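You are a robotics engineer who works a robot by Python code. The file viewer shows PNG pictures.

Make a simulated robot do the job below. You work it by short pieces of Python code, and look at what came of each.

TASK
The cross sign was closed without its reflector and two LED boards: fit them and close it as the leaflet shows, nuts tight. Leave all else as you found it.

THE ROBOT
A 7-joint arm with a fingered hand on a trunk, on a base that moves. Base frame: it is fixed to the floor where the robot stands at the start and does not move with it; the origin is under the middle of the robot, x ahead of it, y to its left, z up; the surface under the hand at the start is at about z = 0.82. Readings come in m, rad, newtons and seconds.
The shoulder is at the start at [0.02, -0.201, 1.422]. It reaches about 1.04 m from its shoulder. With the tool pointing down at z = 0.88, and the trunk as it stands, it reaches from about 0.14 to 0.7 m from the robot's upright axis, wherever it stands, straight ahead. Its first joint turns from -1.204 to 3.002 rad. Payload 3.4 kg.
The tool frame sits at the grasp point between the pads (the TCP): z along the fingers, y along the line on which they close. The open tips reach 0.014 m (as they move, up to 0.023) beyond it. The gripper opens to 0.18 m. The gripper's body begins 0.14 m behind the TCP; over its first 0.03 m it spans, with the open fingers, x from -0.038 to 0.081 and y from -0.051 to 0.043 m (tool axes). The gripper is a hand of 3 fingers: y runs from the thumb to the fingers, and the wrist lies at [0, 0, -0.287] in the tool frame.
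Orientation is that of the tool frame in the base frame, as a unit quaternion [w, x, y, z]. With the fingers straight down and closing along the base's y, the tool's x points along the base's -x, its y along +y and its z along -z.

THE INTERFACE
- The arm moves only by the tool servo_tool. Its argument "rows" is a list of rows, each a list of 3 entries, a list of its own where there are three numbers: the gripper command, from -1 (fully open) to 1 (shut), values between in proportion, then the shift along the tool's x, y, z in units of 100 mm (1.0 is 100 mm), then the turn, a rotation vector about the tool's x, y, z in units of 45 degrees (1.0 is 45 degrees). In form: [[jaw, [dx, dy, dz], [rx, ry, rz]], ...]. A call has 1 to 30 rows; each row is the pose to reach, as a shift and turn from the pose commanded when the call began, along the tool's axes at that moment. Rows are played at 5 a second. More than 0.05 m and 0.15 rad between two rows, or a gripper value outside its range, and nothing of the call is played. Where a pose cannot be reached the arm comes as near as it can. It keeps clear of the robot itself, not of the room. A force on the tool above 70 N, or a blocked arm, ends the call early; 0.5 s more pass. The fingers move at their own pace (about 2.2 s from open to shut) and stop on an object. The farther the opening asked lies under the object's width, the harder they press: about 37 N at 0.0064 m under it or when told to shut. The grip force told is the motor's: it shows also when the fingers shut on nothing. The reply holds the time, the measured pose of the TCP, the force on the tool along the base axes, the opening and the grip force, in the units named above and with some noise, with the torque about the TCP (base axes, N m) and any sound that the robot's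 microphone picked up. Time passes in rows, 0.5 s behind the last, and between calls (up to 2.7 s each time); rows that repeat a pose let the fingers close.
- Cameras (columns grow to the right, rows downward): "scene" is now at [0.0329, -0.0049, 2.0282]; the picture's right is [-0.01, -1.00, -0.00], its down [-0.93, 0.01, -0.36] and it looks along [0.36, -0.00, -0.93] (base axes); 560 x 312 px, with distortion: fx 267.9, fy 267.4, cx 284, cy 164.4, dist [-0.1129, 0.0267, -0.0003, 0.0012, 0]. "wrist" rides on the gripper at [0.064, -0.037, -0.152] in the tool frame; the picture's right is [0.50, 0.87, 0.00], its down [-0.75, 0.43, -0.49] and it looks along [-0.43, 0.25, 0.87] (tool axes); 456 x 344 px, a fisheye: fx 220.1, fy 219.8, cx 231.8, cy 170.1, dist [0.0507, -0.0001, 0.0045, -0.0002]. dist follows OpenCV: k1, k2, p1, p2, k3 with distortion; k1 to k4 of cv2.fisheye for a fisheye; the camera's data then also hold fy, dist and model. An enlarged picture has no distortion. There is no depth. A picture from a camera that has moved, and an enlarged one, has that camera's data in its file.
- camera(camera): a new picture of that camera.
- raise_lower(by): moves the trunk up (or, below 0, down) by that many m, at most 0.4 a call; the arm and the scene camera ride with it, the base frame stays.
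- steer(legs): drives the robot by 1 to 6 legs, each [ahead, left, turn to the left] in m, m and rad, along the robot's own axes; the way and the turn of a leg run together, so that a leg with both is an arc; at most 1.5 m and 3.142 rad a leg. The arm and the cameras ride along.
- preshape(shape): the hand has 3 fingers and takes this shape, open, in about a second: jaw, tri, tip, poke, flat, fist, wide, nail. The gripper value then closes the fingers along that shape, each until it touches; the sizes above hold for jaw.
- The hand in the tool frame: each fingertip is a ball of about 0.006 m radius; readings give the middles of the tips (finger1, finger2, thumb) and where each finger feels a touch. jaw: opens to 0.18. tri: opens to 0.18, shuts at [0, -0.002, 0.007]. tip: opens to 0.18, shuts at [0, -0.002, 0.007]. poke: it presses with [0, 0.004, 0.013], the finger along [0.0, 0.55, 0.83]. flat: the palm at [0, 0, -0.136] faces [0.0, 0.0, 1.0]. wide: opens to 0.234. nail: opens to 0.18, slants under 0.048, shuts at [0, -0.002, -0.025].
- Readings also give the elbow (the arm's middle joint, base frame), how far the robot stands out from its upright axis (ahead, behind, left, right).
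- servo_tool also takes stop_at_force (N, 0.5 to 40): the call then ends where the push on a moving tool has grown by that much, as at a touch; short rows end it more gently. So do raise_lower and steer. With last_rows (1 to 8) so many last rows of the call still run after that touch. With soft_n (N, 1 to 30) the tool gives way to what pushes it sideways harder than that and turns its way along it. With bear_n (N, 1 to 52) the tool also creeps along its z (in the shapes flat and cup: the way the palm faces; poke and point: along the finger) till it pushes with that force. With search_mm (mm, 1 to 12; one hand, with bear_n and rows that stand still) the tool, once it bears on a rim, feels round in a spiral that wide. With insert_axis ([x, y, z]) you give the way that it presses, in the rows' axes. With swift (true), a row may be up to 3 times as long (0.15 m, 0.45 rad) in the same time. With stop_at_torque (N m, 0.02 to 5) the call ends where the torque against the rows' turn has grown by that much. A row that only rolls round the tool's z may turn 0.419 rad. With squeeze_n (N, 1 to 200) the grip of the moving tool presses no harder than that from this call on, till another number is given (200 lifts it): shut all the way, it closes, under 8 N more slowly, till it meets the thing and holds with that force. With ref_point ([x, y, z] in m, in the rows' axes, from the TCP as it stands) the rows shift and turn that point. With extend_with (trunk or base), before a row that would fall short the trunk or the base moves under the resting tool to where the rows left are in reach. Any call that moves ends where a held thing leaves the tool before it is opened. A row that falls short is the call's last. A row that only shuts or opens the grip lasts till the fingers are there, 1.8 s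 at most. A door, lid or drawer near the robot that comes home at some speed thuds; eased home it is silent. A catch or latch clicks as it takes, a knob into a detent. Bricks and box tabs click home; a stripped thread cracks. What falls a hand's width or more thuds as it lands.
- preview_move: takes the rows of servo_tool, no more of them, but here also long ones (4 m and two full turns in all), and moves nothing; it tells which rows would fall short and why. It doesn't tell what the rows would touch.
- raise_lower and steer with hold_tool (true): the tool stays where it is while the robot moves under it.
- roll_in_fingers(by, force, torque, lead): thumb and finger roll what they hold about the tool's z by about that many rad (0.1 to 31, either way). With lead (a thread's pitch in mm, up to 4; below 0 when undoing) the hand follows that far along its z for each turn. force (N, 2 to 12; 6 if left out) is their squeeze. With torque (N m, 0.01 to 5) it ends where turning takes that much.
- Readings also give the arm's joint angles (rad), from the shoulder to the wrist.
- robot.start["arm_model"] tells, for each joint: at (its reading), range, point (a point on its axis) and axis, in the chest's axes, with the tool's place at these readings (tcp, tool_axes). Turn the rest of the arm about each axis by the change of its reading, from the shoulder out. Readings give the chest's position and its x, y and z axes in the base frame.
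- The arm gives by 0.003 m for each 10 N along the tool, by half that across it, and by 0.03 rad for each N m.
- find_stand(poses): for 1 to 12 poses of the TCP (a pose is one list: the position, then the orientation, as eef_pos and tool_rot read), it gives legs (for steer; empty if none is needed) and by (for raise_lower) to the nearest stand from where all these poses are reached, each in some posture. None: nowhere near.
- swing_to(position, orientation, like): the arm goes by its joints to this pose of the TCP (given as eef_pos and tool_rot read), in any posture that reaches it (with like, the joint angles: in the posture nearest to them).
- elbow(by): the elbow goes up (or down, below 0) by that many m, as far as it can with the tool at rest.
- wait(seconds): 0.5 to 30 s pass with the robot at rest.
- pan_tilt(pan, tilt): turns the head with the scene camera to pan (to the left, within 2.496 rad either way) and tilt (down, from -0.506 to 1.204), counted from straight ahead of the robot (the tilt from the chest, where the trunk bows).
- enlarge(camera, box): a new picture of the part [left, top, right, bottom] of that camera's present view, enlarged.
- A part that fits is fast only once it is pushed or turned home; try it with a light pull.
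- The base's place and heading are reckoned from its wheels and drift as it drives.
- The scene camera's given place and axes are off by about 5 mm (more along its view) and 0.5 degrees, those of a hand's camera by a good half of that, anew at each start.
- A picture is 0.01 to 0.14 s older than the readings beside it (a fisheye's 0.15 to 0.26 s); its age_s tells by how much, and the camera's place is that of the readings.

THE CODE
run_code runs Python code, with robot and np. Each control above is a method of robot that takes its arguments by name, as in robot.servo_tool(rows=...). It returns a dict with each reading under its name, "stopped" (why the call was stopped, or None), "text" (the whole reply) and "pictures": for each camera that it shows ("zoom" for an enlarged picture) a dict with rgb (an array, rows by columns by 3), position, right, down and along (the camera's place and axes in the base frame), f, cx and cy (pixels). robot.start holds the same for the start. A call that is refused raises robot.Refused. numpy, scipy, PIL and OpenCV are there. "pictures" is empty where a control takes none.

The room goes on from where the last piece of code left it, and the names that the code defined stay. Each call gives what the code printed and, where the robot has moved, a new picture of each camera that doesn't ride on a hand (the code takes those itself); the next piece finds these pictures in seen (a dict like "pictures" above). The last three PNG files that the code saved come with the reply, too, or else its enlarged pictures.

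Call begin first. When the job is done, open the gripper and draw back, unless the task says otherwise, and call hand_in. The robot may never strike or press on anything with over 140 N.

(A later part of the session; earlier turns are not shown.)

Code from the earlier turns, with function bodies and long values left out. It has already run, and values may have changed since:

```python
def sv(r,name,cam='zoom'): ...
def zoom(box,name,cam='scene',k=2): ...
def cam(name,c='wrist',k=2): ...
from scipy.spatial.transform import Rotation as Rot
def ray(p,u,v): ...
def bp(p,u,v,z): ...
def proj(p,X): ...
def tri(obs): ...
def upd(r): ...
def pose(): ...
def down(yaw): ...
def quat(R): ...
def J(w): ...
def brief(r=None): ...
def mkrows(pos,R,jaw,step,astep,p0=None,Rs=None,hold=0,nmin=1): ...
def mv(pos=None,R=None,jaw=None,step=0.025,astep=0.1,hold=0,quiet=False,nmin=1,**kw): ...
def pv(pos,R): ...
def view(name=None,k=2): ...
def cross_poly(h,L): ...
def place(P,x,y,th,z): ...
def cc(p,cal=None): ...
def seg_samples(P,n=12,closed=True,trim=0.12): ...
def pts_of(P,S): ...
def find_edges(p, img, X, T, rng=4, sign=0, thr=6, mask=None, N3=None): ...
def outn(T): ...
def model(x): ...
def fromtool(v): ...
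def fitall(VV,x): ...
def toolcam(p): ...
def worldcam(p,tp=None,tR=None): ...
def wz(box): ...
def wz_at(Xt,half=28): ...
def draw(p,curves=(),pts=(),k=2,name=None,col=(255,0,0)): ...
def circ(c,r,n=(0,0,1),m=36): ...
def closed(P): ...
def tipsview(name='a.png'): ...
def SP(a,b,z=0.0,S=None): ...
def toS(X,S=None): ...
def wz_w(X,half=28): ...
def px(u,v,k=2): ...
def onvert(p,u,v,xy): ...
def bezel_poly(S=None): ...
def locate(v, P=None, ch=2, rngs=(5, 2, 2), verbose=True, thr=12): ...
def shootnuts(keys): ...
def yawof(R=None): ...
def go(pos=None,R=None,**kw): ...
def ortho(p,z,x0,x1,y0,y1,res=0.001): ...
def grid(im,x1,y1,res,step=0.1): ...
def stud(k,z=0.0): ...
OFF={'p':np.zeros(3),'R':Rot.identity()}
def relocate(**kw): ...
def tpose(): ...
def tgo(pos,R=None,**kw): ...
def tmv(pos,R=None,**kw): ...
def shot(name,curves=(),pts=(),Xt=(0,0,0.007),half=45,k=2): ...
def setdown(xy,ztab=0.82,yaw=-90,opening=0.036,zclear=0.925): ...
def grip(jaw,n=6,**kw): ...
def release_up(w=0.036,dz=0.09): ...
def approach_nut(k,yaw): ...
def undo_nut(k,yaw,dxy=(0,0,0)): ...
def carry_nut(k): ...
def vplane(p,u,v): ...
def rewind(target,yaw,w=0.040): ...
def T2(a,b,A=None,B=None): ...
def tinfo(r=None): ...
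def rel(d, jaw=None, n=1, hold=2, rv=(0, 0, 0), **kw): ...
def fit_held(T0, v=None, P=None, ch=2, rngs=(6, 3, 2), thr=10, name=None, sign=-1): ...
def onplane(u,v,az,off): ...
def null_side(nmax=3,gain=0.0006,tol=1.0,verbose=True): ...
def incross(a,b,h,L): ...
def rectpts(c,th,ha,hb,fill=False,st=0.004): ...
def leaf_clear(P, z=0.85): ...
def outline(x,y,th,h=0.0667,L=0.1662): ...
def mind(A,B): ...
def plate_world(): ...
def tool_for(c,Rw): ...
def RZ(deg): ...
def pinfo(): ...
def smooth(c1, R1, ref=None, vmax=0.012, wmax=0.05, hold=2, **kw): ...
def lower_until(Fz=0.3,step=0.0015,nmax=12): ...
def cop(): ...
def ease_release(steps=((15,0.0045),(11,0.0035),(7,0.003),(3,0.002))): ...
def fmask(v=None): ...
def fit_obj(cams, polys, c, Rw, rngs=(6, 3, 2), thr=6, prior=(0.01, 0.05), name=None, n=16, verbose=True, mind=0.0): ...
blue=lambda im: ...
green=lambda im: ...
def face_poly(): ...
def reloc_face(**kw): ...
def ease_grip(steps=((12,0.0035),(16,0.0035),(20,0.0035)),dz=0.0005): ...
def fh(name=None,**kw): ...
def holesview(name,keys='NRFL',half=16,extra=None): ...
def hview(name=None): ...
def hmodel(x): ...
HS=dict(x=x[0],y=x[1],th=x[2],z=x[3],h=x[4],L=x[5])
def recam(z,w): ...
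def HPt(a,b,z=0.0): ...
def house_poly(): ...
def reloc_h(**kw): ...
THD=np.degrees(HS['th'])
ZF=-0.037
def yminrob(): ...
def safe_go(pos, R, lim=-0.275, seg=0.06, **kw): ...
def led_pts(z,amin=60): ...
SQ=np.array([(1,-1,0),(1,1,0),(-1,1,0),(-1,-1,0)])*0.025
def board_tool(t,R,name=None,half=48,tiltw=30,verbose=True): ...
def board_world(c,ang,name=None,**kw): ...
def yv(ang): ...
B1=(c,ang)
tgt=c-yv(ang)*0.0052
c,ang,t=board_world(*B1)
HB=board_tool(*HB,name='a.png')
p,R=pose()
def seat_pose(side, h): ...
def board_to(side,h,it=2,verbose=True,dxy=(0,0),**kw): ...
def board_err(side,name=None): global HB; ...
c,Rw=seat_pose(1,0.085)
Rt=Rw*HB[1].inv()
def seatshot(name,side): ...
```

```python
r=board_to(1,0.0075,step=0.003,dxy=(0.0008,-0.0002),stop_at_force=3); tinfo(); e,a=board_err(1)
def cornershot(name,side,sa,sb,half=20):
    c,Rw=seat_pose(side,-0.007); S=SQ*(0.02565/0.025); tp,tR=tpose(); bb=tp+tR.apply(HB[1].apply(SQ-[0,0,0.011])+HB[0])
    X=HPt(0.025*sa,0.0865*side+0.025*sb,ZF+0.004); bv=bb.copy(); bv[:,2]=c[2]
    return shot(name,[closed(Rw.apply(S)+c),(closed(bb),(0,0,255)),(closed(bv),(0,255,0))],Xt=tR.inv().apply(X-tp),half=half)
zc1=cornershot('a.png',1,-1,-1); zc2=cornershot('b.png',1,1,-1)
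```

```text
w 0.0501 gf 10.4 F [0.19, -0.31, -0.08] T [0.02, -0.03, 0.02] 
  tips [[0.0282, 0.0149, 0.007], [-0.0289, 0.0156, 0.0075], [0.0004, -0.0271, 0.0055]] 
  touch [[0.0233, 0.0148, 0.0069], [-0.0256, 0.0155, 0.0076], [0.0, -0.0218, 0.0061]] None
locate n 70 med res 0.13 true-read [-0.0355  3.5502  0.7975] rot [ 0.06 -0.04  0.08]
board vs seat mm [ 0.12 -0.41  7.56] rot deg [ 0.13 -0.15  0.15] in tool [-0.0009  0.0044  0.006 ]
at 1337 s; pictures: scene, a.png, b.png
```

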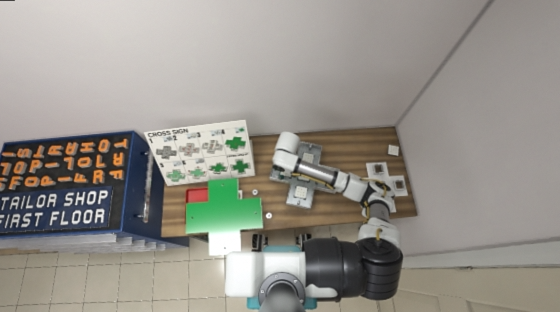

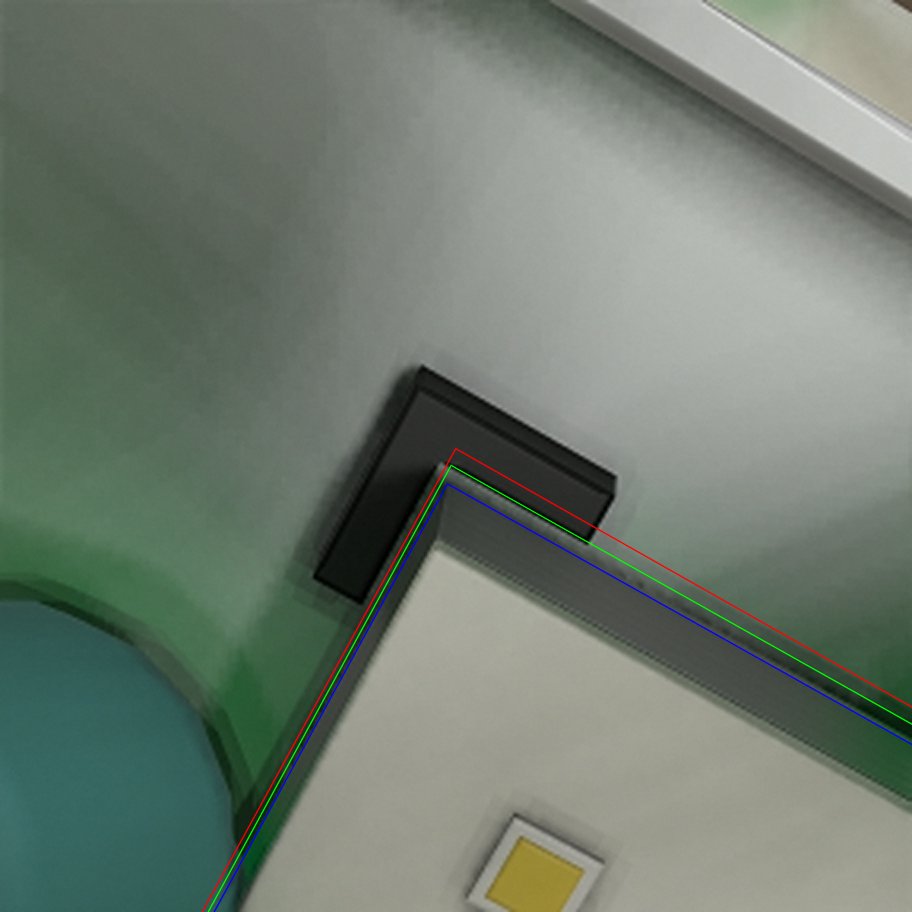

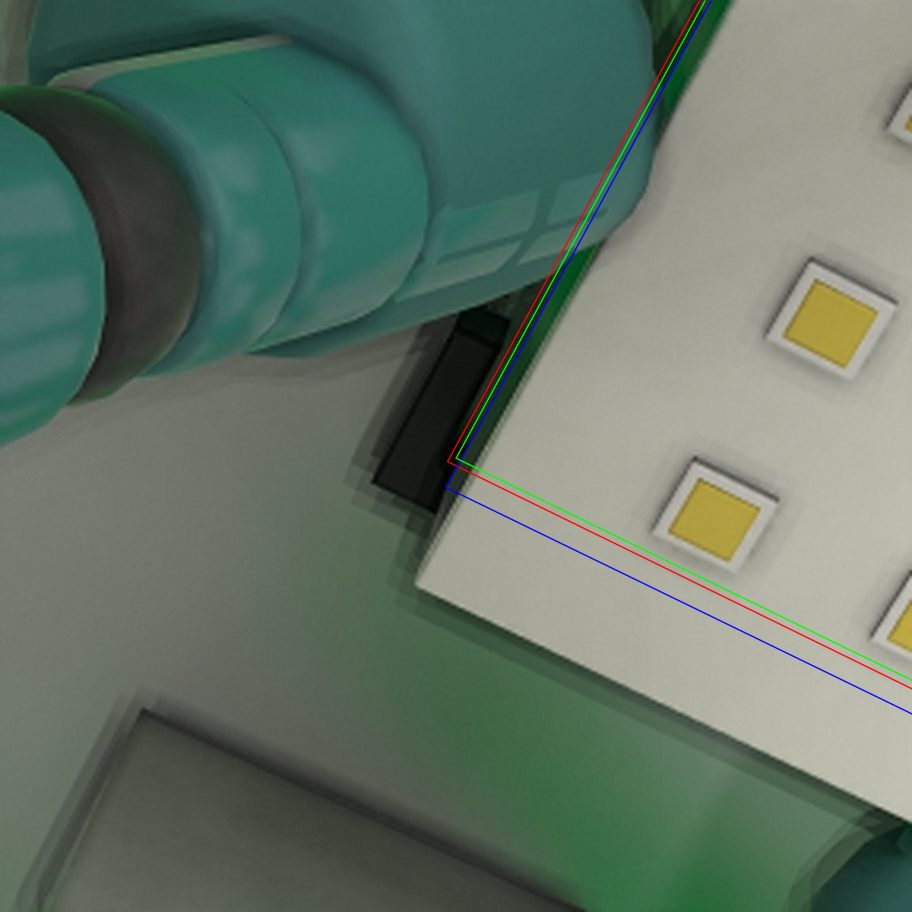

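```python
HA=HPt(1,0)-HPt(0,0); HBv=HPt(0,1)-HPt(0,0)
r=rel(HA*0.0007+HBv*0.00015+[0,0,-0.002],n=2,hold=3); tinfo(); e,a=board_err(1)
for i in range(4):
    d=-(e[:2]-[0.0008,-0.0003])*0.5
    r=rel(HA*d[0]+HBv*d[1]+[0,0,-0.0015],n=2,hold=3); tinfo(); e,a=board_err(1)
    if r['mean force'][2]>5 or e[2]<0.001: break
zc1=cornershot('a.png',1,-1,-1); seatshot('b.png',1);
```

```text
w 0.0501 gf 9.9 F [0.88, -0.18, 1.01] T [0.05, 0.02, -0.03] 
  tips [[0.0284, 0.0162, 0.0067], [-0.0289, 0.0156, 0.0075], [0.0004, -0.0271, 0.0055]] 
  touch [[0.0279, 0.017, 0.0034], [-0.0257, 0.0164, 0.0061], [0.0007, -0.0214, 0.006]] None
locate n 70 med res 0.17 true-read [-0.9543  2.6622  0.9226] rot [0.04 0.05 0.15]
board vs seat mm [ 1.   -0.27  5.9 ] rot deg [ 0.39 -0.   -0.09] in tool [-0.0011  0.0044  0.006 ]
w 0.0509 gf 10.3 F [1.52, -0.43, 1.52] T [0.09, 0.1, -0.04] 
  tips [[0.0284, 0.0162, 0.0067], [-0.0289, 0.0156, 0.0075], [-0.0002, -0.0265, 0.0061]] 
  touch [[0.0289, 0.018, 0.0018], [-0.0266, 0.0162, 0.0072], [0.0, -0.0212, 0.0061]] None
locate n 71 med res 0.11 true-read [-0.4557  2.2    -0.5356] rot [0.01 0.14 0.02]
board vs seat mm [ 1.18 -0.05  5.5 ] rot deg [-0.01  0.36  0.16] in tool [-0.0012  0.0046  0.0058]
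w 0.0508 gf 9.7 F [2.56, -1.01, 4.05] T [0.21, 0.2, -0.07] 
  tips [[0.0279, 0.0149, 0.0065], [-0.0302, 0.0166, 0.007], [-0.0002, -0.0265, 0.0061]] 
  touch [[0.0318, 0.0187, -0.0001], [-0.0272, 0.0173, 0.0055], [0.0005, -0.021, 0.0063]] None
locate n 70 med res 0.13 true-read [0.3251 2.5119 1.0481] rot [-0.06  0.03  0.2 ]
board vs seat mm [1.33 0.06 5.03] rot deg [-0.18  0.51  0.08] in tool [-0.0013  0.0045  0.0057]
w 0.0507 gf 10.0 F [2.27, -1.22, 6.03] T [0.24, 0.17, -0.03] 
  tips [[0.0278, 0.0149, 0.0068], [-0.0306, 0.0153, 0.0072], [0.0004, -0.0272, 0.006]] 
  touch [[0.033, 0.019, -0.0005], [-0.0299, 0.0179, 0.0031], [0.0, -0.0214, 0.0054]] None
locate n 68 med res 0.15 true-read [0.0111 2.6104 0.9577] rot [-0.06 -0.05  0.16]
board vs seat mm [1.2  0.21 4.7 ] rot deg [-0.32  0.36  0.06] in tool [-0.0013  0.0045  0.0056]
at 1345 s; pictures: scene, a.png, b.png
```

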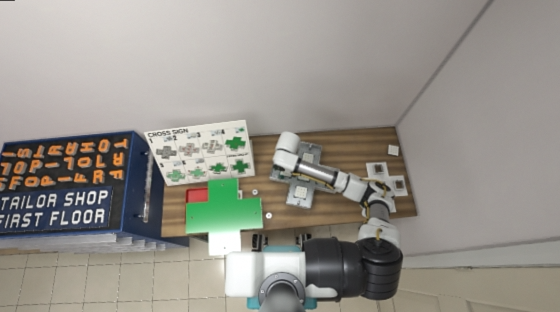

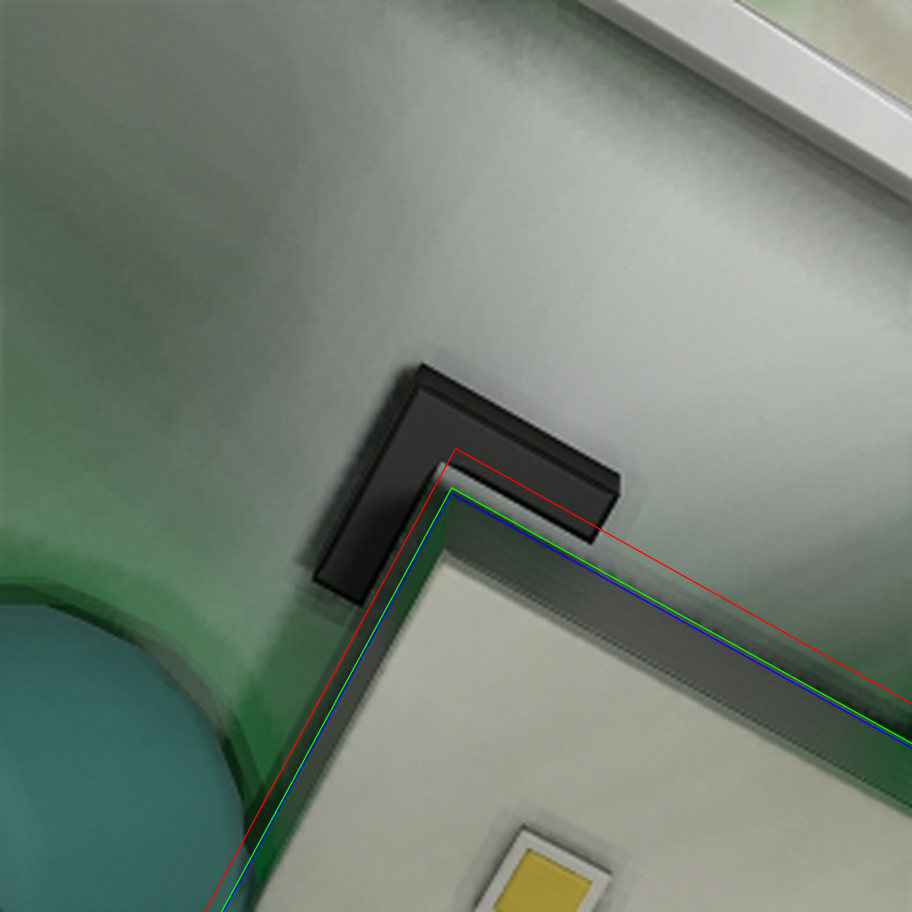

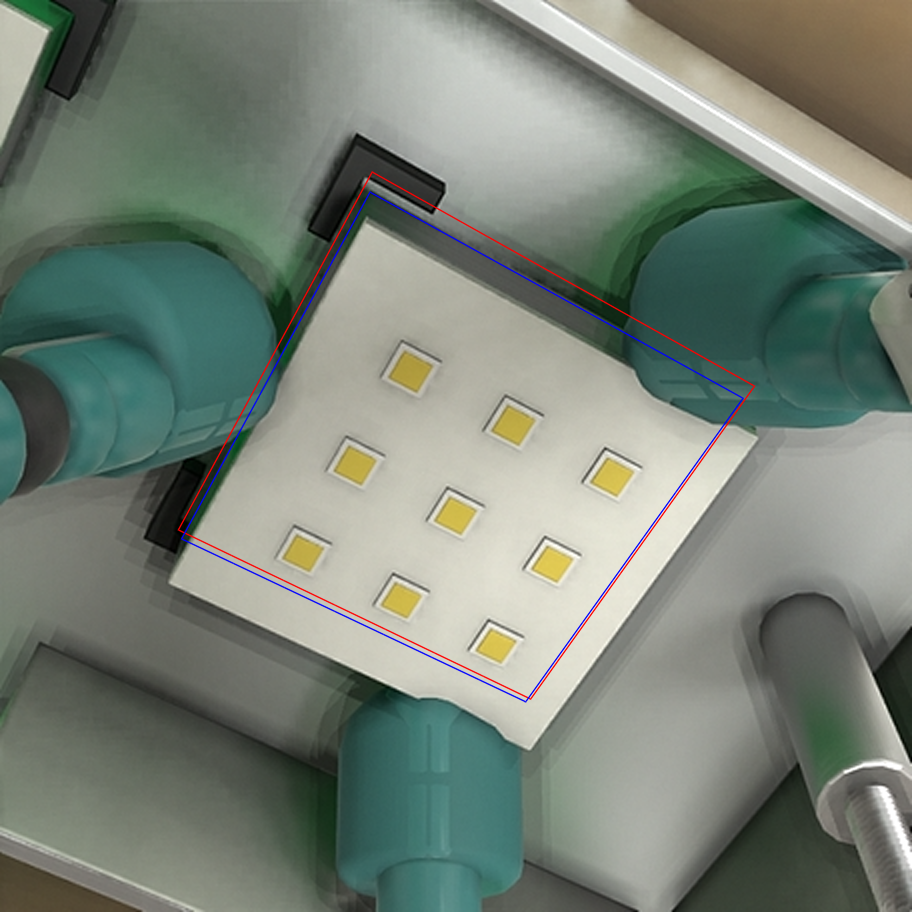

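```python
for i in range(4):
    r=rel(HA*0.0004*(i==0)-HBv*0.0002*(i==0)+[0,0,-0.0012],n=2,hold=3); tinfo(); e,a=board_err(1)
    if r['mean force'][2]>14 or e[2]<0.002: break
zc1=cornershot('a.png',1,-1,-1);
```

```text
w 0.0508 gf 10.2 F [1.82, -0.31, 8.01] T [0.26, 0.15, -0.05] 
  tips [[0.0276, 0.016, 0.0062], [-0.0289, 0.0168, 0.0076], [-0.0009, -0.0261, 0.0062]] 
  touch [[0.0335, 0.0199, -0.0021], [-0.0319, 0.0182, 0.002], [0.0002, -0.0212, 0.0061]] None
locate n 70 med res 0.15 true-read [0.0543 2.5893 0.8838] rot [0.03 0.06 0.09]
board vs seat mm [1.3  0.24 4.34] rot deg [0.18 0.04 0.02] in tool [-0.0012  0.0046  0.0057]
w 0.0509 gf 9.8 F [1.14, -1.76, 10.4] T [0.33, 0.11, -0.03] 
  tips [[0.0282, 0.0155, 0.0074], [-0.0286, 0.0159, 0.0065], [-0.0002, -0.0276, 0.0061]] 
  touch [[0.0352, 0.0196, -0.0013], [-0.033, 0.0189, -0.0002], [0.0, -0.0206, 0.0065]] None
locate n 68 med res 0.15 true-read [-0.1474  2.0097  0.6242] rot [-0.05 -0.07 -0.03]
board vs seat mm [1.31 0.29 3.92] rot deg [ 0.91 -0.24  0.1 ] in tool [-0.0012  0.0044  0.0059]
w 0.0515 gf 10.2 F [0.61, -1.81, 12.52] T [0.4, 0.07, -0.06] 
  tips [[0.0282, 0.0155, 0.0074], [-0.0286, 0.0159, 0.0065], [-0.0004, -0.0264, 0.0058]] 
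  touch [[0.0337, 0.0189, -0.0016], [-0.0347, 0.0198, -0.0005], [0.0002, -0.0215, 0.0051]] None
locate n 68 med res 0.13 true-read [0.0367 1.9128 0.634 ] rot [0.01 0.03 0.02]
board vs seat mm [1.57 0.44 3.7 ] rot deg [ 0.98 -0.33  0.12] in tool [-0.0011  0.0044  0.0059]
w 0.0516 gf 9.7 F [0.09, -1.49, 14.97] T [0.48, 0.08, -0.06] 
  tips [[0.0282, 0.0155, 0.0074], [-0.0286, 0.0159, 0.0065], [-0.0008, -0.0272, 0.0053]] 
  touch [[0.0337, 0.019, -0.0021], [-0.0345, 0.0196, -0.0015], [0.0004, -0.0216, 0.0044]] None
locate n 65 med res 0.1 true-read [-0.2092  2.033   0.6399] rot [ 0.01 -0.03  0.  ]
board vs seat mm [1.25 0.54 3.79] rot deg [ 0.8  -0.62  0.16] in tool [-0.0008  0.0042  0.0058]
at 1353 s; pictures: scene, a.png
```

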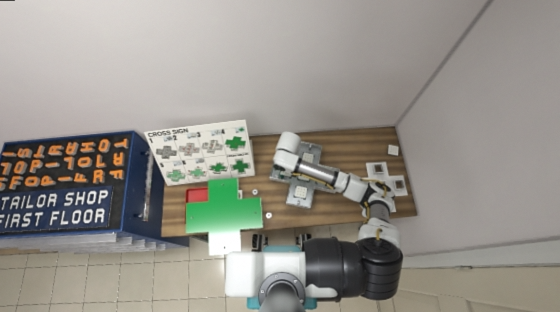

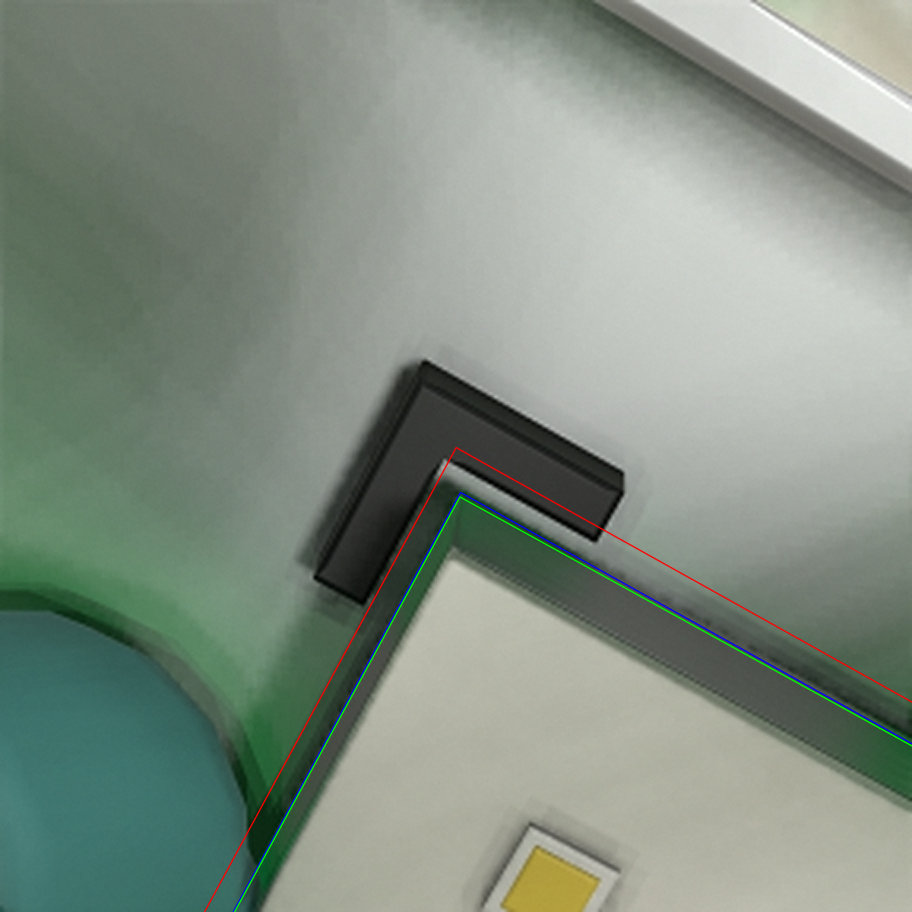

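```python
r=rel(-HBv*0.0006+[0,0,0.0055],n=3,hold=3); tinfo(); e,a=board_err(1)
for i in range(3):
    d=-(e[:2]-[0.0011,-0.0002])
    if np.abs(d[1])<0.00025: break
    r=rel(HBv*d[1]*0.9,n=1,hold=3); tinfo(); e,a=board_err(1)
zc1=cornershot('a.png',1,-1,-1);
```

```text
w 0.0513 gf 10.1 F [2.07, 0.74, 4.74] T [0.15, 0.08, -0.04] 
  tips [[0.028, 0.0167, 0.0069], [-0.0286, 0.0159, 0.0065], [-0.0006, -0.0265, 0.006]] 
  touch [[0.0332, 0.0192, -0.0007], [-0.0333, 0.0189, 0.0013], [0.0004, -0.0211, 0.0057]] None
locate n 70 med res 0.18 true-read [-0.2255  1.9963  0.7063] rot [0.08 0.   0.17]
board vs seat mm [1.19 0.16 4.21] rot deg [ 0.54 -0.36 -0.06] in tool [-0.001   0.0045  0.0059]
w 0.0507 gf 9.5 F [2.36, 0.44, 4.91] T [0.14, 0.06, -0.05] 
  tips [[0.028, 0.0167, 0.0069], [-0.0286, 0.0159, 0.0065], [-0.0006, -0.0265, 0.006]] 
  touch [[0.0327, 0.0192, -0.0008], [-0.0332, 0.0189, 0.002], [-0.0001, -0.0207, 0.006]] None
locate n 70 med res 0.15 true-read [-0.169   2.0405  0.6509] rot [ 0.07 -0.    0.14]
board vs seat mm [1.25 0.22 4.24] rot deg [ 0.13 -0.25  0.02] in tool [-0.001   0.0045  0.0058]
w 0.0516 gf 10.0 F [2.43, 2.06, 3.89] T [0.08, 0.05, -0.07] 
  tips [[0.028, 0.0167, 0.0069], [-0.0286, 0.0159, 0.0065], [0.0, -0.0256, 0.0049]] 
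  touch [[0.0332, 0.0191, -0.0014], [-0.0321, 0.0193, 0.0004], [0.0002, -0.0218, 0.0051]] None
locate n 71 med res 0.13 true-read [-0.1641  1.9932  0.7141] rot [ 0.17 -0.02  0.12]
board vs seat mm [1.27 0.07 4.32] rot deg [ 0.29 -0.33 -0.12] in tool [-0.001   0.0047  0.0059]
w 0.0516 gf 10.3 F [2.42, 2.34, 4.13] T [0.07, 0.11, -0.07] 
  tips [[0.028, 0.0167, 0.0069], [-0.0291, 0.0172, 0.0071], [0.0, -0.0256, 0.0049]] 
  touch [[0.0327, 0.0193, -0.0009], [-0.0316, 0.0189, 0.0015], [-0.0003, -0.0212, 0.006]] None
locate n 71 med res 0.16 true-read [0.1286 1.9051 0.6922] rot [0.12 0.04 0.1 ]
board vs seat mm [1.59 0.08 4.36] rot deg [ 0.28 -0.31 -0.09] in tool [-0.0011  0.0048  0.0058]
at 1362 s; pictures: scene, a.png
```

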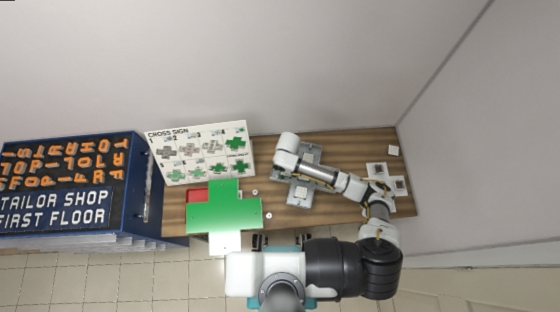

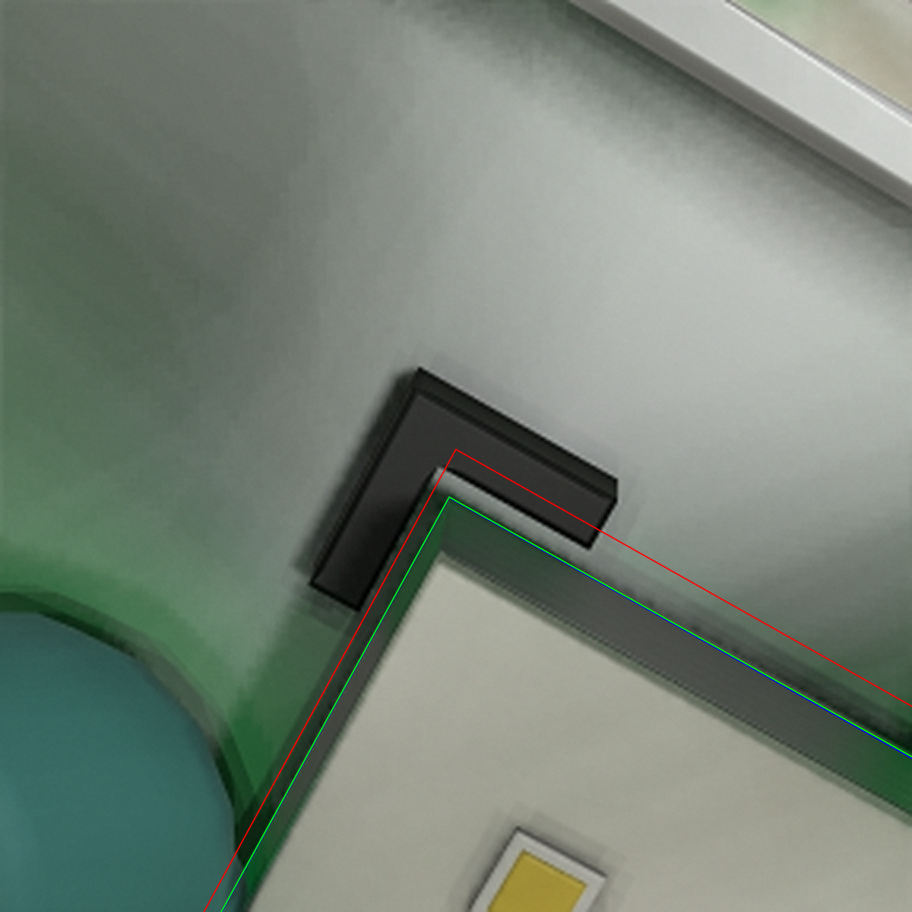

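```python
r=grip(1.0,4,squeeze_n=4); tinfo(); e,a=board_err(1)
r=grip(J(0.060),4,squeeze_n=10); tinfo(); print([l for l in r['text'].split('\n') if 'sound' in l]); 
HB=(HB[0]+[0,0,0.003],HB[1]); e,a=board_err(1)
seatshot('b.png',1);
```

```text
w 0.0528 gf 4.7 F [2.01, 1.9, 4.26] T [0.06, 0.05, -0.04] 
  tips [[0.028, 0.0152, 0.0076], [-0.0296, 0.0161, 0.0073], [0.0001, -0.0292, 0.0053]] 
  touch [[0.035, 0.0191, -0.0017], [-0.0351, 0.0185, -0.0012], None] stopped in row 4: the held thing left the tool; the commanded pose is now the measured one
locate n 72 med res 0.14 true-read [-0.3804  1.7892  1.0028] rot [ 0.1  -0.03  0.08]
board vs seat mm [ 1.21 -0.86  4.03] rot deg [ 3.95 -0.71 -0.08] in tool [-0.0012  0.0035  0.007 ]
w 0.0589 gf 0.0 F [0.73, -1.04, 2.81] T [0.14, 0.02, 0.05] 
  tips [[0.0298, 0.018, 0.0064], [-0.0297, 0.0172, 0.0073], [0.0004, -0.0358, 0.007]] 
  touch [[0.0462, 0.0259, -0.0106], [-0.0448, 0.0254, -0.0095], None] None
[]
locate n 68 med res 0.12 true-read [0.5797 2.7953 0.3878] rot [ 0.03 -0.07  0.07]
board vs seat mm [0.64 0.03 3.36] rot deg [ 6.73 -1.64 -0.99] in tool [-0.0001  0.006   0.0078]
at 1366 s; pictures: scene, b.png
```

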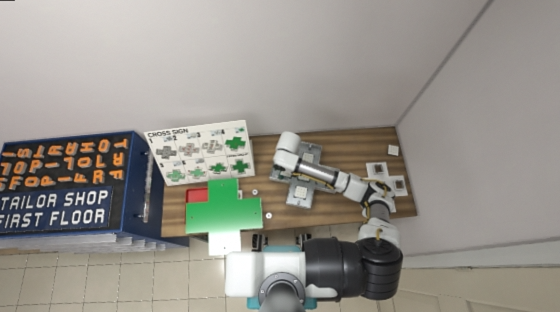

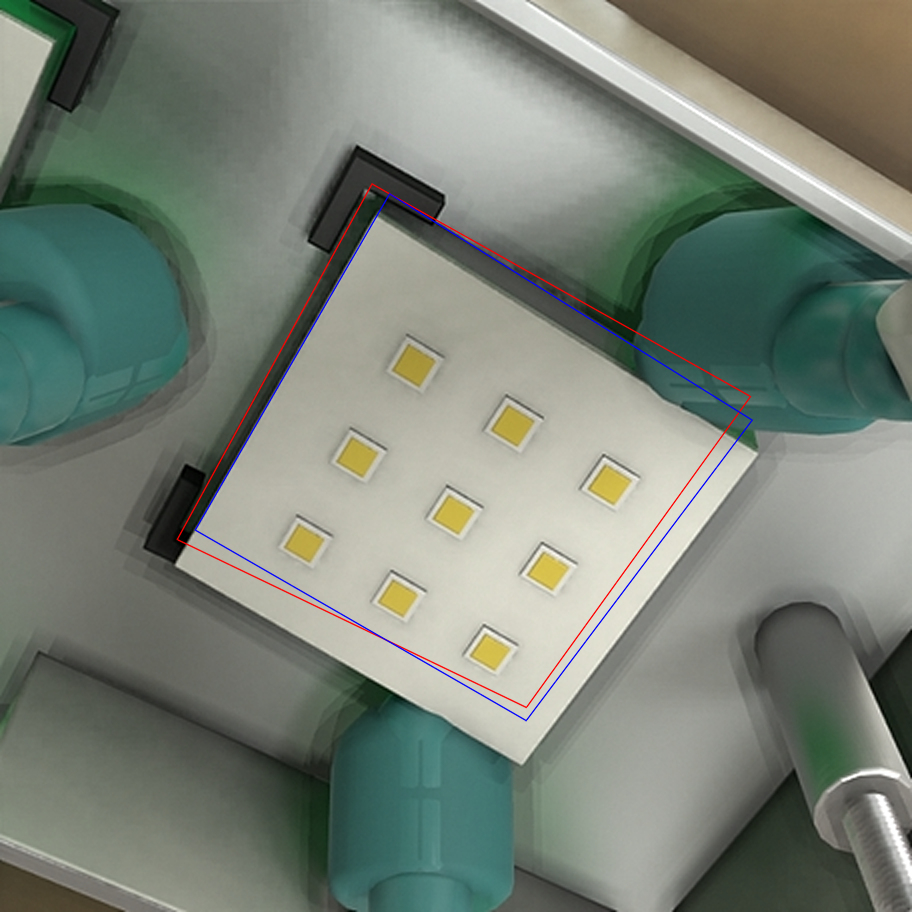

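```python
def sounds(r): return [l for l in r['text'].split('\n') if not l.startswith(('clock','eef_pos','tool_rot','force:','ft_torque','width','gripper_force','shape','fingertips','joint','elbow','trunk travel','robot x','stands out','chest','head pan','mean force','touch')) and l.strip()]
r=rel([0,0,0.002],jaw=J(0.068),n=3,hold=3); tinfo(); print(sounds(r))
HB=(HB[0]+[0,0,0.004],HB[1]); e,a=board_err(1)
seatshot('b.png',1);
```

```text
w 0.0669 gf 0.0 F [-0.31, -2.69, 5.58] T [0.19, -0.06, -0.05] 
  tips [[0.033, 0.0198, 0.0072], [-0.0326, 0.0203, 0.0086], [0.0006, -0.0402, 0.0072]] 
  touch [[0.0518, 0.0277, -0.0128], [-0.0515, 0.0278, -0.0131], None] None
[]
locate n 71 med res 0.12 true-read [0.2157 0.9629 0.0866] rot [0.06 0.05 0.19]
board vs seat mm [1.09 1.3  1.4 ] rot deg [ 5.24 -1.48 -0.71] in tool [0.     0.0073 0.0126]
at 1369 s; pictures: scene, b.png
```

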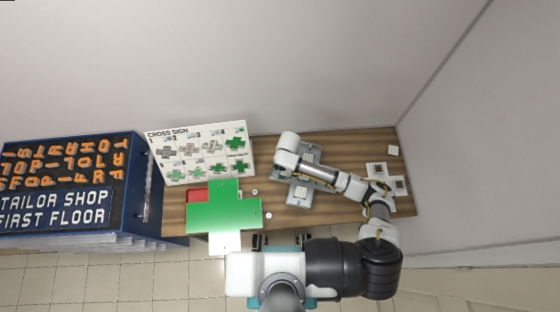

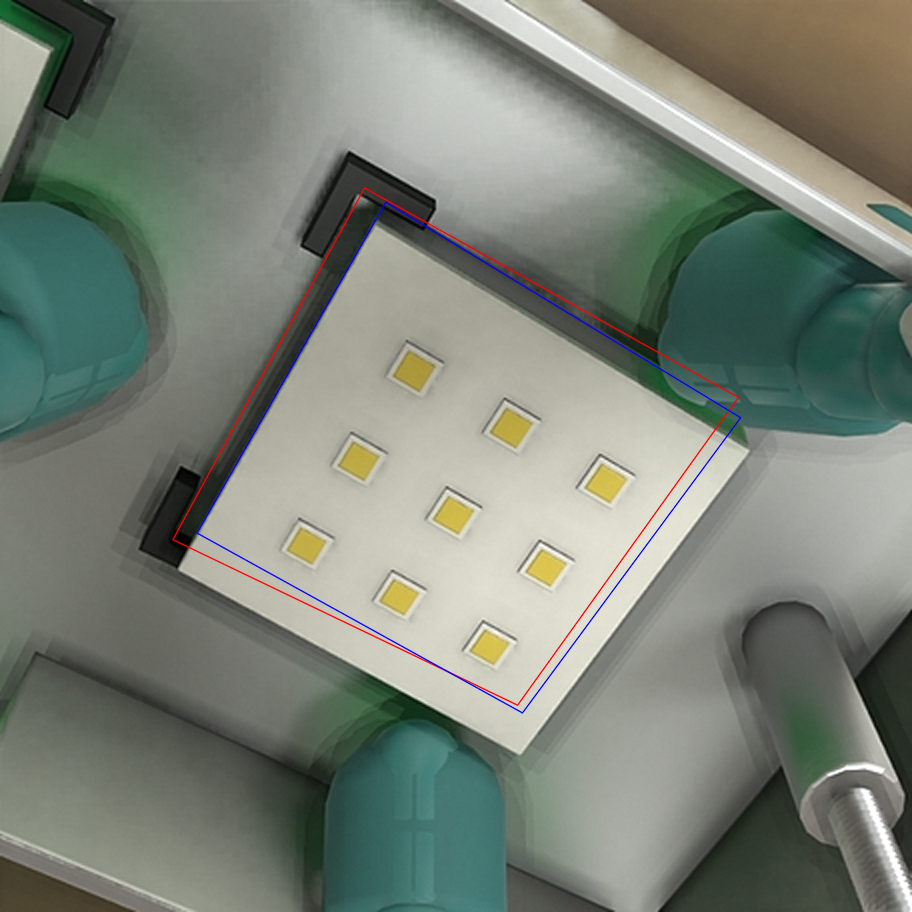

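```python
r=rel([0,0,0.02],n=5,hold=1); r=rel([0,0,0.03],n=3,hold=1)
def board_in_seat(side,name=None,guess=None):
    v,tp,tR=reloc_h(); c,Rw=seat_pose(side,0) if guess is None else guess
    t,Rb=board_tool(tR.inv().apply(c-tp),tR.inv()*Rw,name=name,tiltw=3,verbose=True,half=40)
    c=tp+tR.apply(t); e=toS(c,HS)-[0,0.0865*side,ZF+0.011]; a=(RZ(-THD)*tR*Rb*RZ(-90*side)).as_rotvec()
    print('board vs seat mm',(e*1000).round(2),'rot about a,b,z deg',np.degrees(a).round(2)); return e,a
board_in_seat(1,'a.png'); board_in_seat(0)
grip(1.0,8,squeeze_n=4); tinfo()
```

```text
locate n 83 med res 0.1 true-read [-0.3824  2.2447 -0.3254] rot [-0.05 -0.01  0.09]
board n 9 rms 0.04 t [-0.0008  0.0059  0.0608] tilt [-0.04  4.91] ang 90.43
board vs seat mm [0.94 1.25 0.93] rot about a,b,z deg [ 4.77 -0.18 -0.81]
locate n 82 med res 0.1 true-read [-0.3316  2.2021 -0.3407] rot [-0.03  0.01 -0.  ]
board n 9 rms 0.05 t [-0.0014 -0.0817  0.0622] tilt [0.03 0.03] ang 179.6
board vs seat mm [ 1.07  0.34 -0.23] rot about a,b,z deg [-0.1  -0.09  0.03]
w 0.0001 gf 3.7 F [0.03, -0.04, 0.1] T [0.0, -0.02, -0.04] 
  tips [[0.0051, 0.0041, 0.0068], [-0.005, 0.0042, 0.0073], [-0.0007, -0.0037, 0.0068]] 
  touch None None
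at 1377 s; pictures: scene, a.png
```

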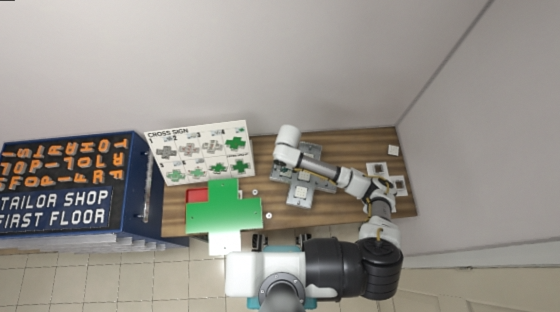

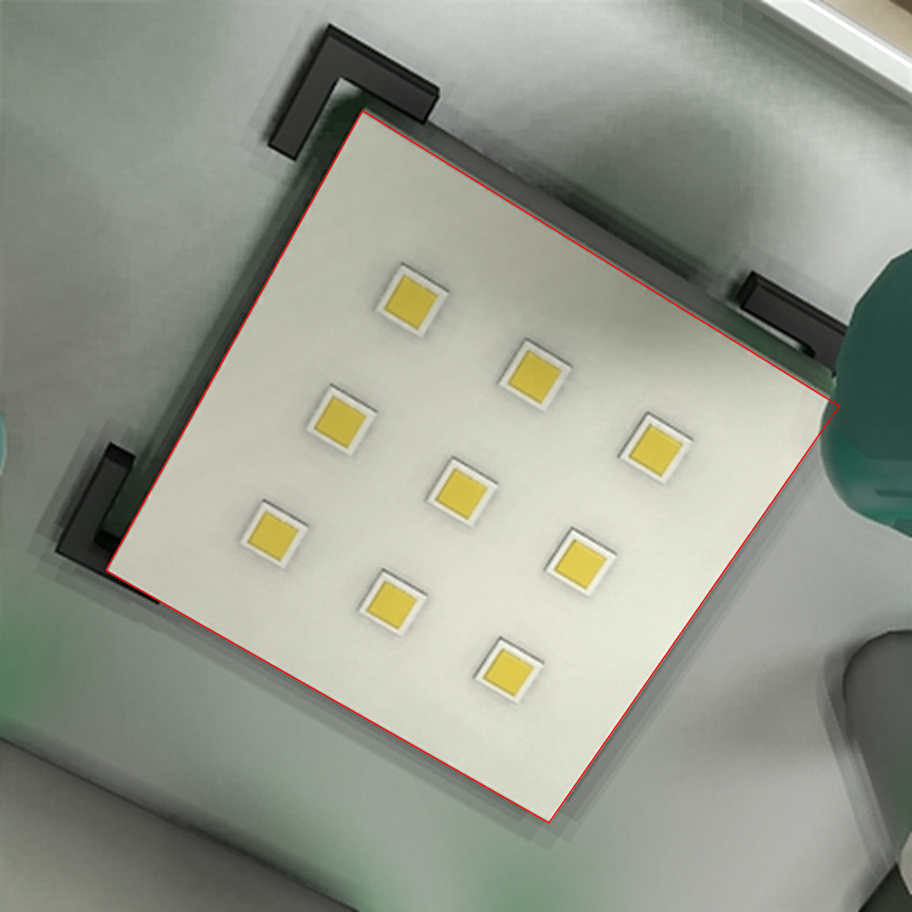

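```python
def touch_board(side,db=0.002):
    top=HPt(0.001,0.0865*side+db*side,ZF+0.011); R=pose()[1]
    tgo(top+[0,0,0.027],down(yawof()),quiet=True,step=0.008)
    r=tmv(top+[0,0,0.010],down(yawof()),step=0.001,stop_at_force=2.5,quiet=True); tinfo(); return r
touch_board(1)
r=rel([0,0,-0.0008],hold=3); tinfo()
for i in range(4):
    r=rel(-HBv*0.0015+[0,0,-0.0002],n=2,hold=3); tinfo(); print(r['eef_pos'],sounds(r))
    if r['mean force'][2]<0.5 and i>0: break
view('a.png');
```

```text
t 1381.9 pos [0.4958 0.2994 0.855 ] ypr [-13.6  -0.1  -0.1] F [0.2, -0.8, -0.2] T [0.03, -0.01, 0.04] w 0.0001 gf 3.8 stop stopped in row 12: the force on the tool changed by as much as was asked; the commanded pose now lies on the row's line, as far along as the tool got
   q [0.651, 0.401, -1.23, 1.824, 0.74, -1.67, -0.113] elbow [0.2879, -0.0009, 1.1299] out [0.516, 0.285, 0.271, 0.399]
   > joints allow a turn about the tool's z of: [3.84, -3.316]
   > stopped in row 12: the force on the tool changed by as much as was asked; the commanded pose now lies on the row's line, as far along as the tool got
w 0.0001 gf 3.8 F [0.2, -0.8, -0.2] T [0.03, -0.01, 0.04] 
  tips [[0.0051, 0.0041, 0.0068], [-0.0048, 0.0028, 0.0072], [-0.0007, -0.0037, 0.0068]] 
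  touch None stopped in row 12: the force on the tool changed by as much as was asked; the commanded pose now lies on the row's line, as far along as the tool got
w 0.0001 gf 3.7 F [-0.07, -0.77, 2.37] T [0.0, 0.01, -0.01] 
  tips [[0.0051, 0.0041, 0.0068], [-0.0048, 0.0028, 0.0072], [-0.0007, -0.0037, 0.0068]] 
  touch None None
w 0.0001 gf 4.2 F [0.03, 0.52, 2.62] T [0.02, 0.0, -0.02] 
  tips [[0.0051, 0.0041, 0.0068], [-0.005, 0.0033, 0.0071], [-0.0007, -0.0037, 0.0068]] 
  touch None None
[0.4959, 0.2991, 0.8548] []
w 0.0001 gf 3.5 F [0.33, 0.17, -0.06] T [0.0, -0.01, 0.01] 
  tips [[0.0051, 0.0041, 0.0068], [-0.005, 0.0033, 0.0071], [-0.0007, -0.0037, 0.0068]] 
  touch None None
[0.495, 0.2977, 0.8517] []
at 1385 s; pictures: scene, a.png
```

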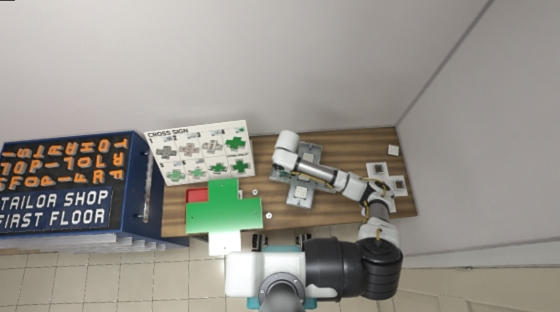

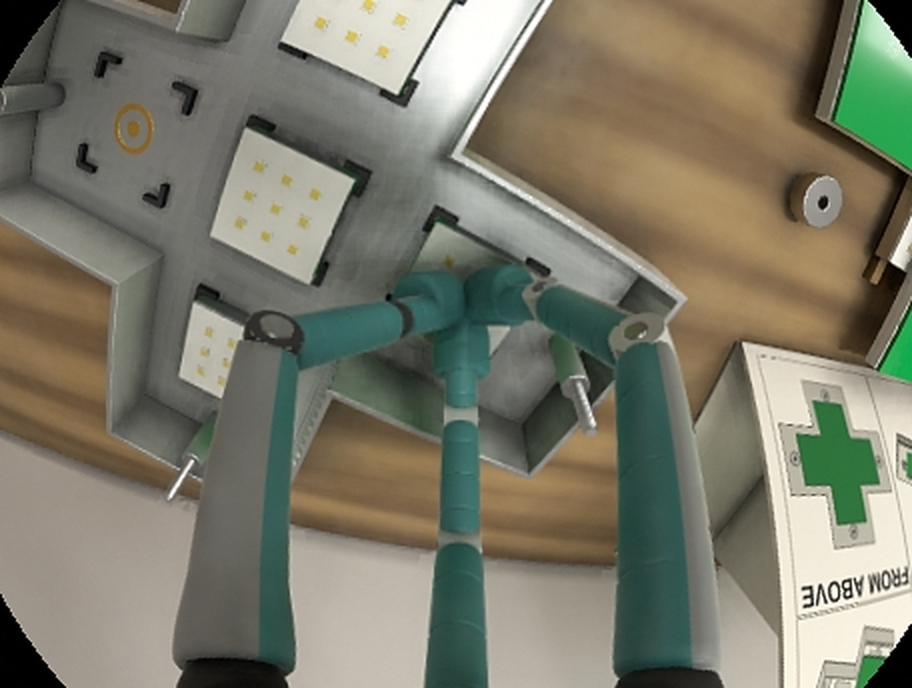

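```python
def press_home(F=11):
    for i in range(8):
        r=rel([0,0,-0.001],hold=3); print(r['eef_pos'],r['mean force'],sounds(r))
        if r['mean force'][2]>F: break
    rel([0,0,0.02],n=4,hold=0); rel([0,0,0.03],n=3,hold=1,jaw=J(0.075)); grip(J(0.075),4)
press_home()
board_in_seat(1,'a.png'); board_in_seat(0);
```

```text
[0.4941, 0.2969, 0.8512] [0.06, -0.27, 0.49] []
[0.4941, 0.2969, 0.8511] [0.41, -0.26, 2.0] []
[0.4943, 0.297, 0.8511] [0.07, -0.56, 4.68] ['heard: snap']
[0.4944, 0.2971, 0.8511] [-0.42, -0.75, 7.02] []
[0.4944, 0.297, 0.851] [-0.98, -0.5, 8.85] []
[0.4944, 0.2971, 0.8509] [-1.47, -1.57, 11.47] []
locate n 82 med res 0.06 true-read [ 0.2659  3.2294 -0.1074] rot [-0.01 -0.03 -0.02]
board n 9 rms 0.05 t [0.0006 0.0012 0.0623] tilt [0.03 0.05] ang 89.5
board vs seat mm [ 1.08 -0.29 -0.33] rot about a,b,z deg [-0.06 -0.13  0.11]
locate n 83 med res 0.08 true-read [ 0.3085  3.3105 -0.2192] rot [-0.04 -0.03  0.1 ]
board n 9 rms 0.04 t [-0.0001 -0.0848  0.0628] tilt [0.04 0.1 ] ang 179.61
board vs seat mm [ 1.27  0.08 -0.74] rot about a,b,z deg [-0.03 -0.12  0.01]
at 1395 s; pictures: scene, a.png
```

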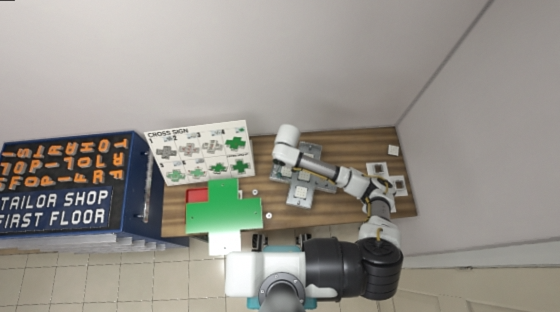

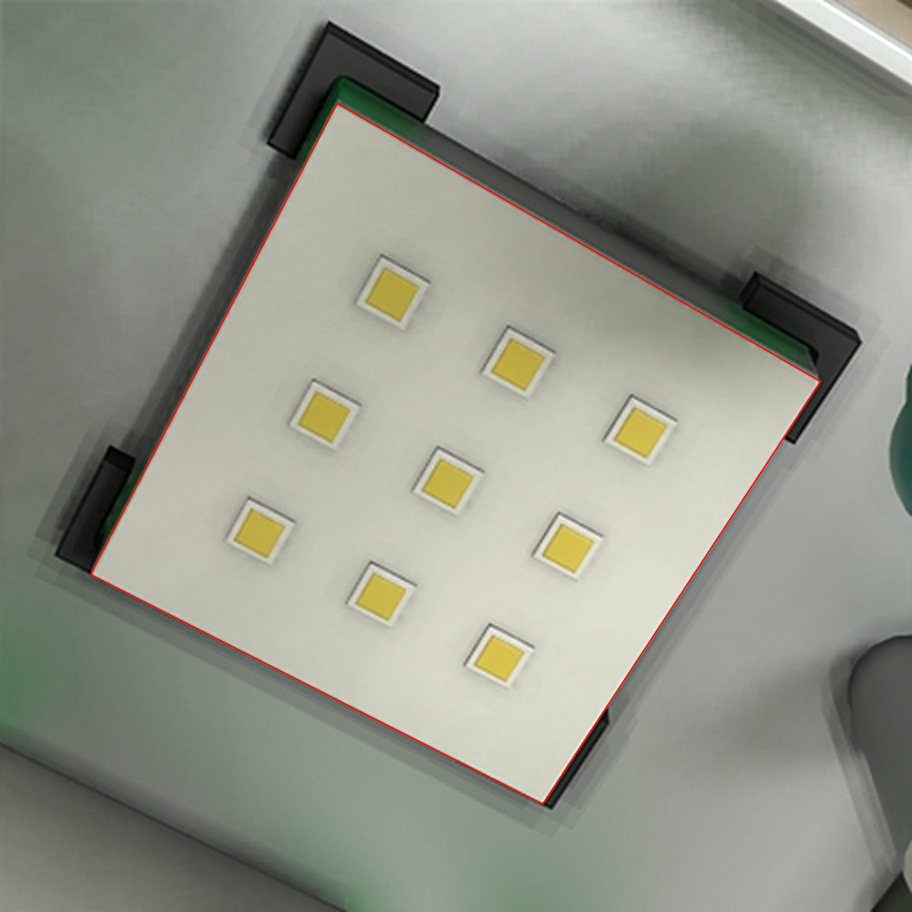

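```python
p,R=pose(); go([p[0],p[1],0.925],R,quiet=True,it=0)
safe_go([0.57,0.0,0.92],down(-70))
RT=Rot.from_euler('x',-15,degrees=True)*down(-70); print(RT.apply([0,0,-1]))
safe_go([0.60,-0.14,0.89],RT)
B2=(np.array([0.6028,-0.2332,0.830]),-13.0)
safe_go([0.603,-0.205,0.87],RT)
c,ang,t=board_world(*B2,name='a.png',half=40); view('b.png');
```

```text
at [0.5703, 0.0004, 0.9199] elbow [0.2288, -0.1347, 1.188] ymin -0.226 xmax 0.644 q [0.562, 0.787, -0.731, 1.777, 0.937, -1.691, 0.302]
[-0.      0.2588  0.9659]
at [0.5996, -0.1413, 0.8922] elbow [0.2378, -0.1378, 1.2021] ymin -0.23 xmax 0.674 q [0.63, 0.812, -0.836, 1.506, 0.744, -1.616, 0.131]
at [0.6033, -0.2054, 0.8704] elbow [0.237, -0.15, 1.2122] ymin -0.246 xmax 0.677 q [0.644, 0.845, -0.85, 1.344, 0.778, -1.484, 0.007]
board n 9 rms 0.1 t [-0.018  -0.0055  0.0459] tilt [14.04  4.63] ang 121.95
  world [ 0.6046 -0.2353  0.8304] -12.47
at 1413 s; pictures: scene, a.png, b.png
```

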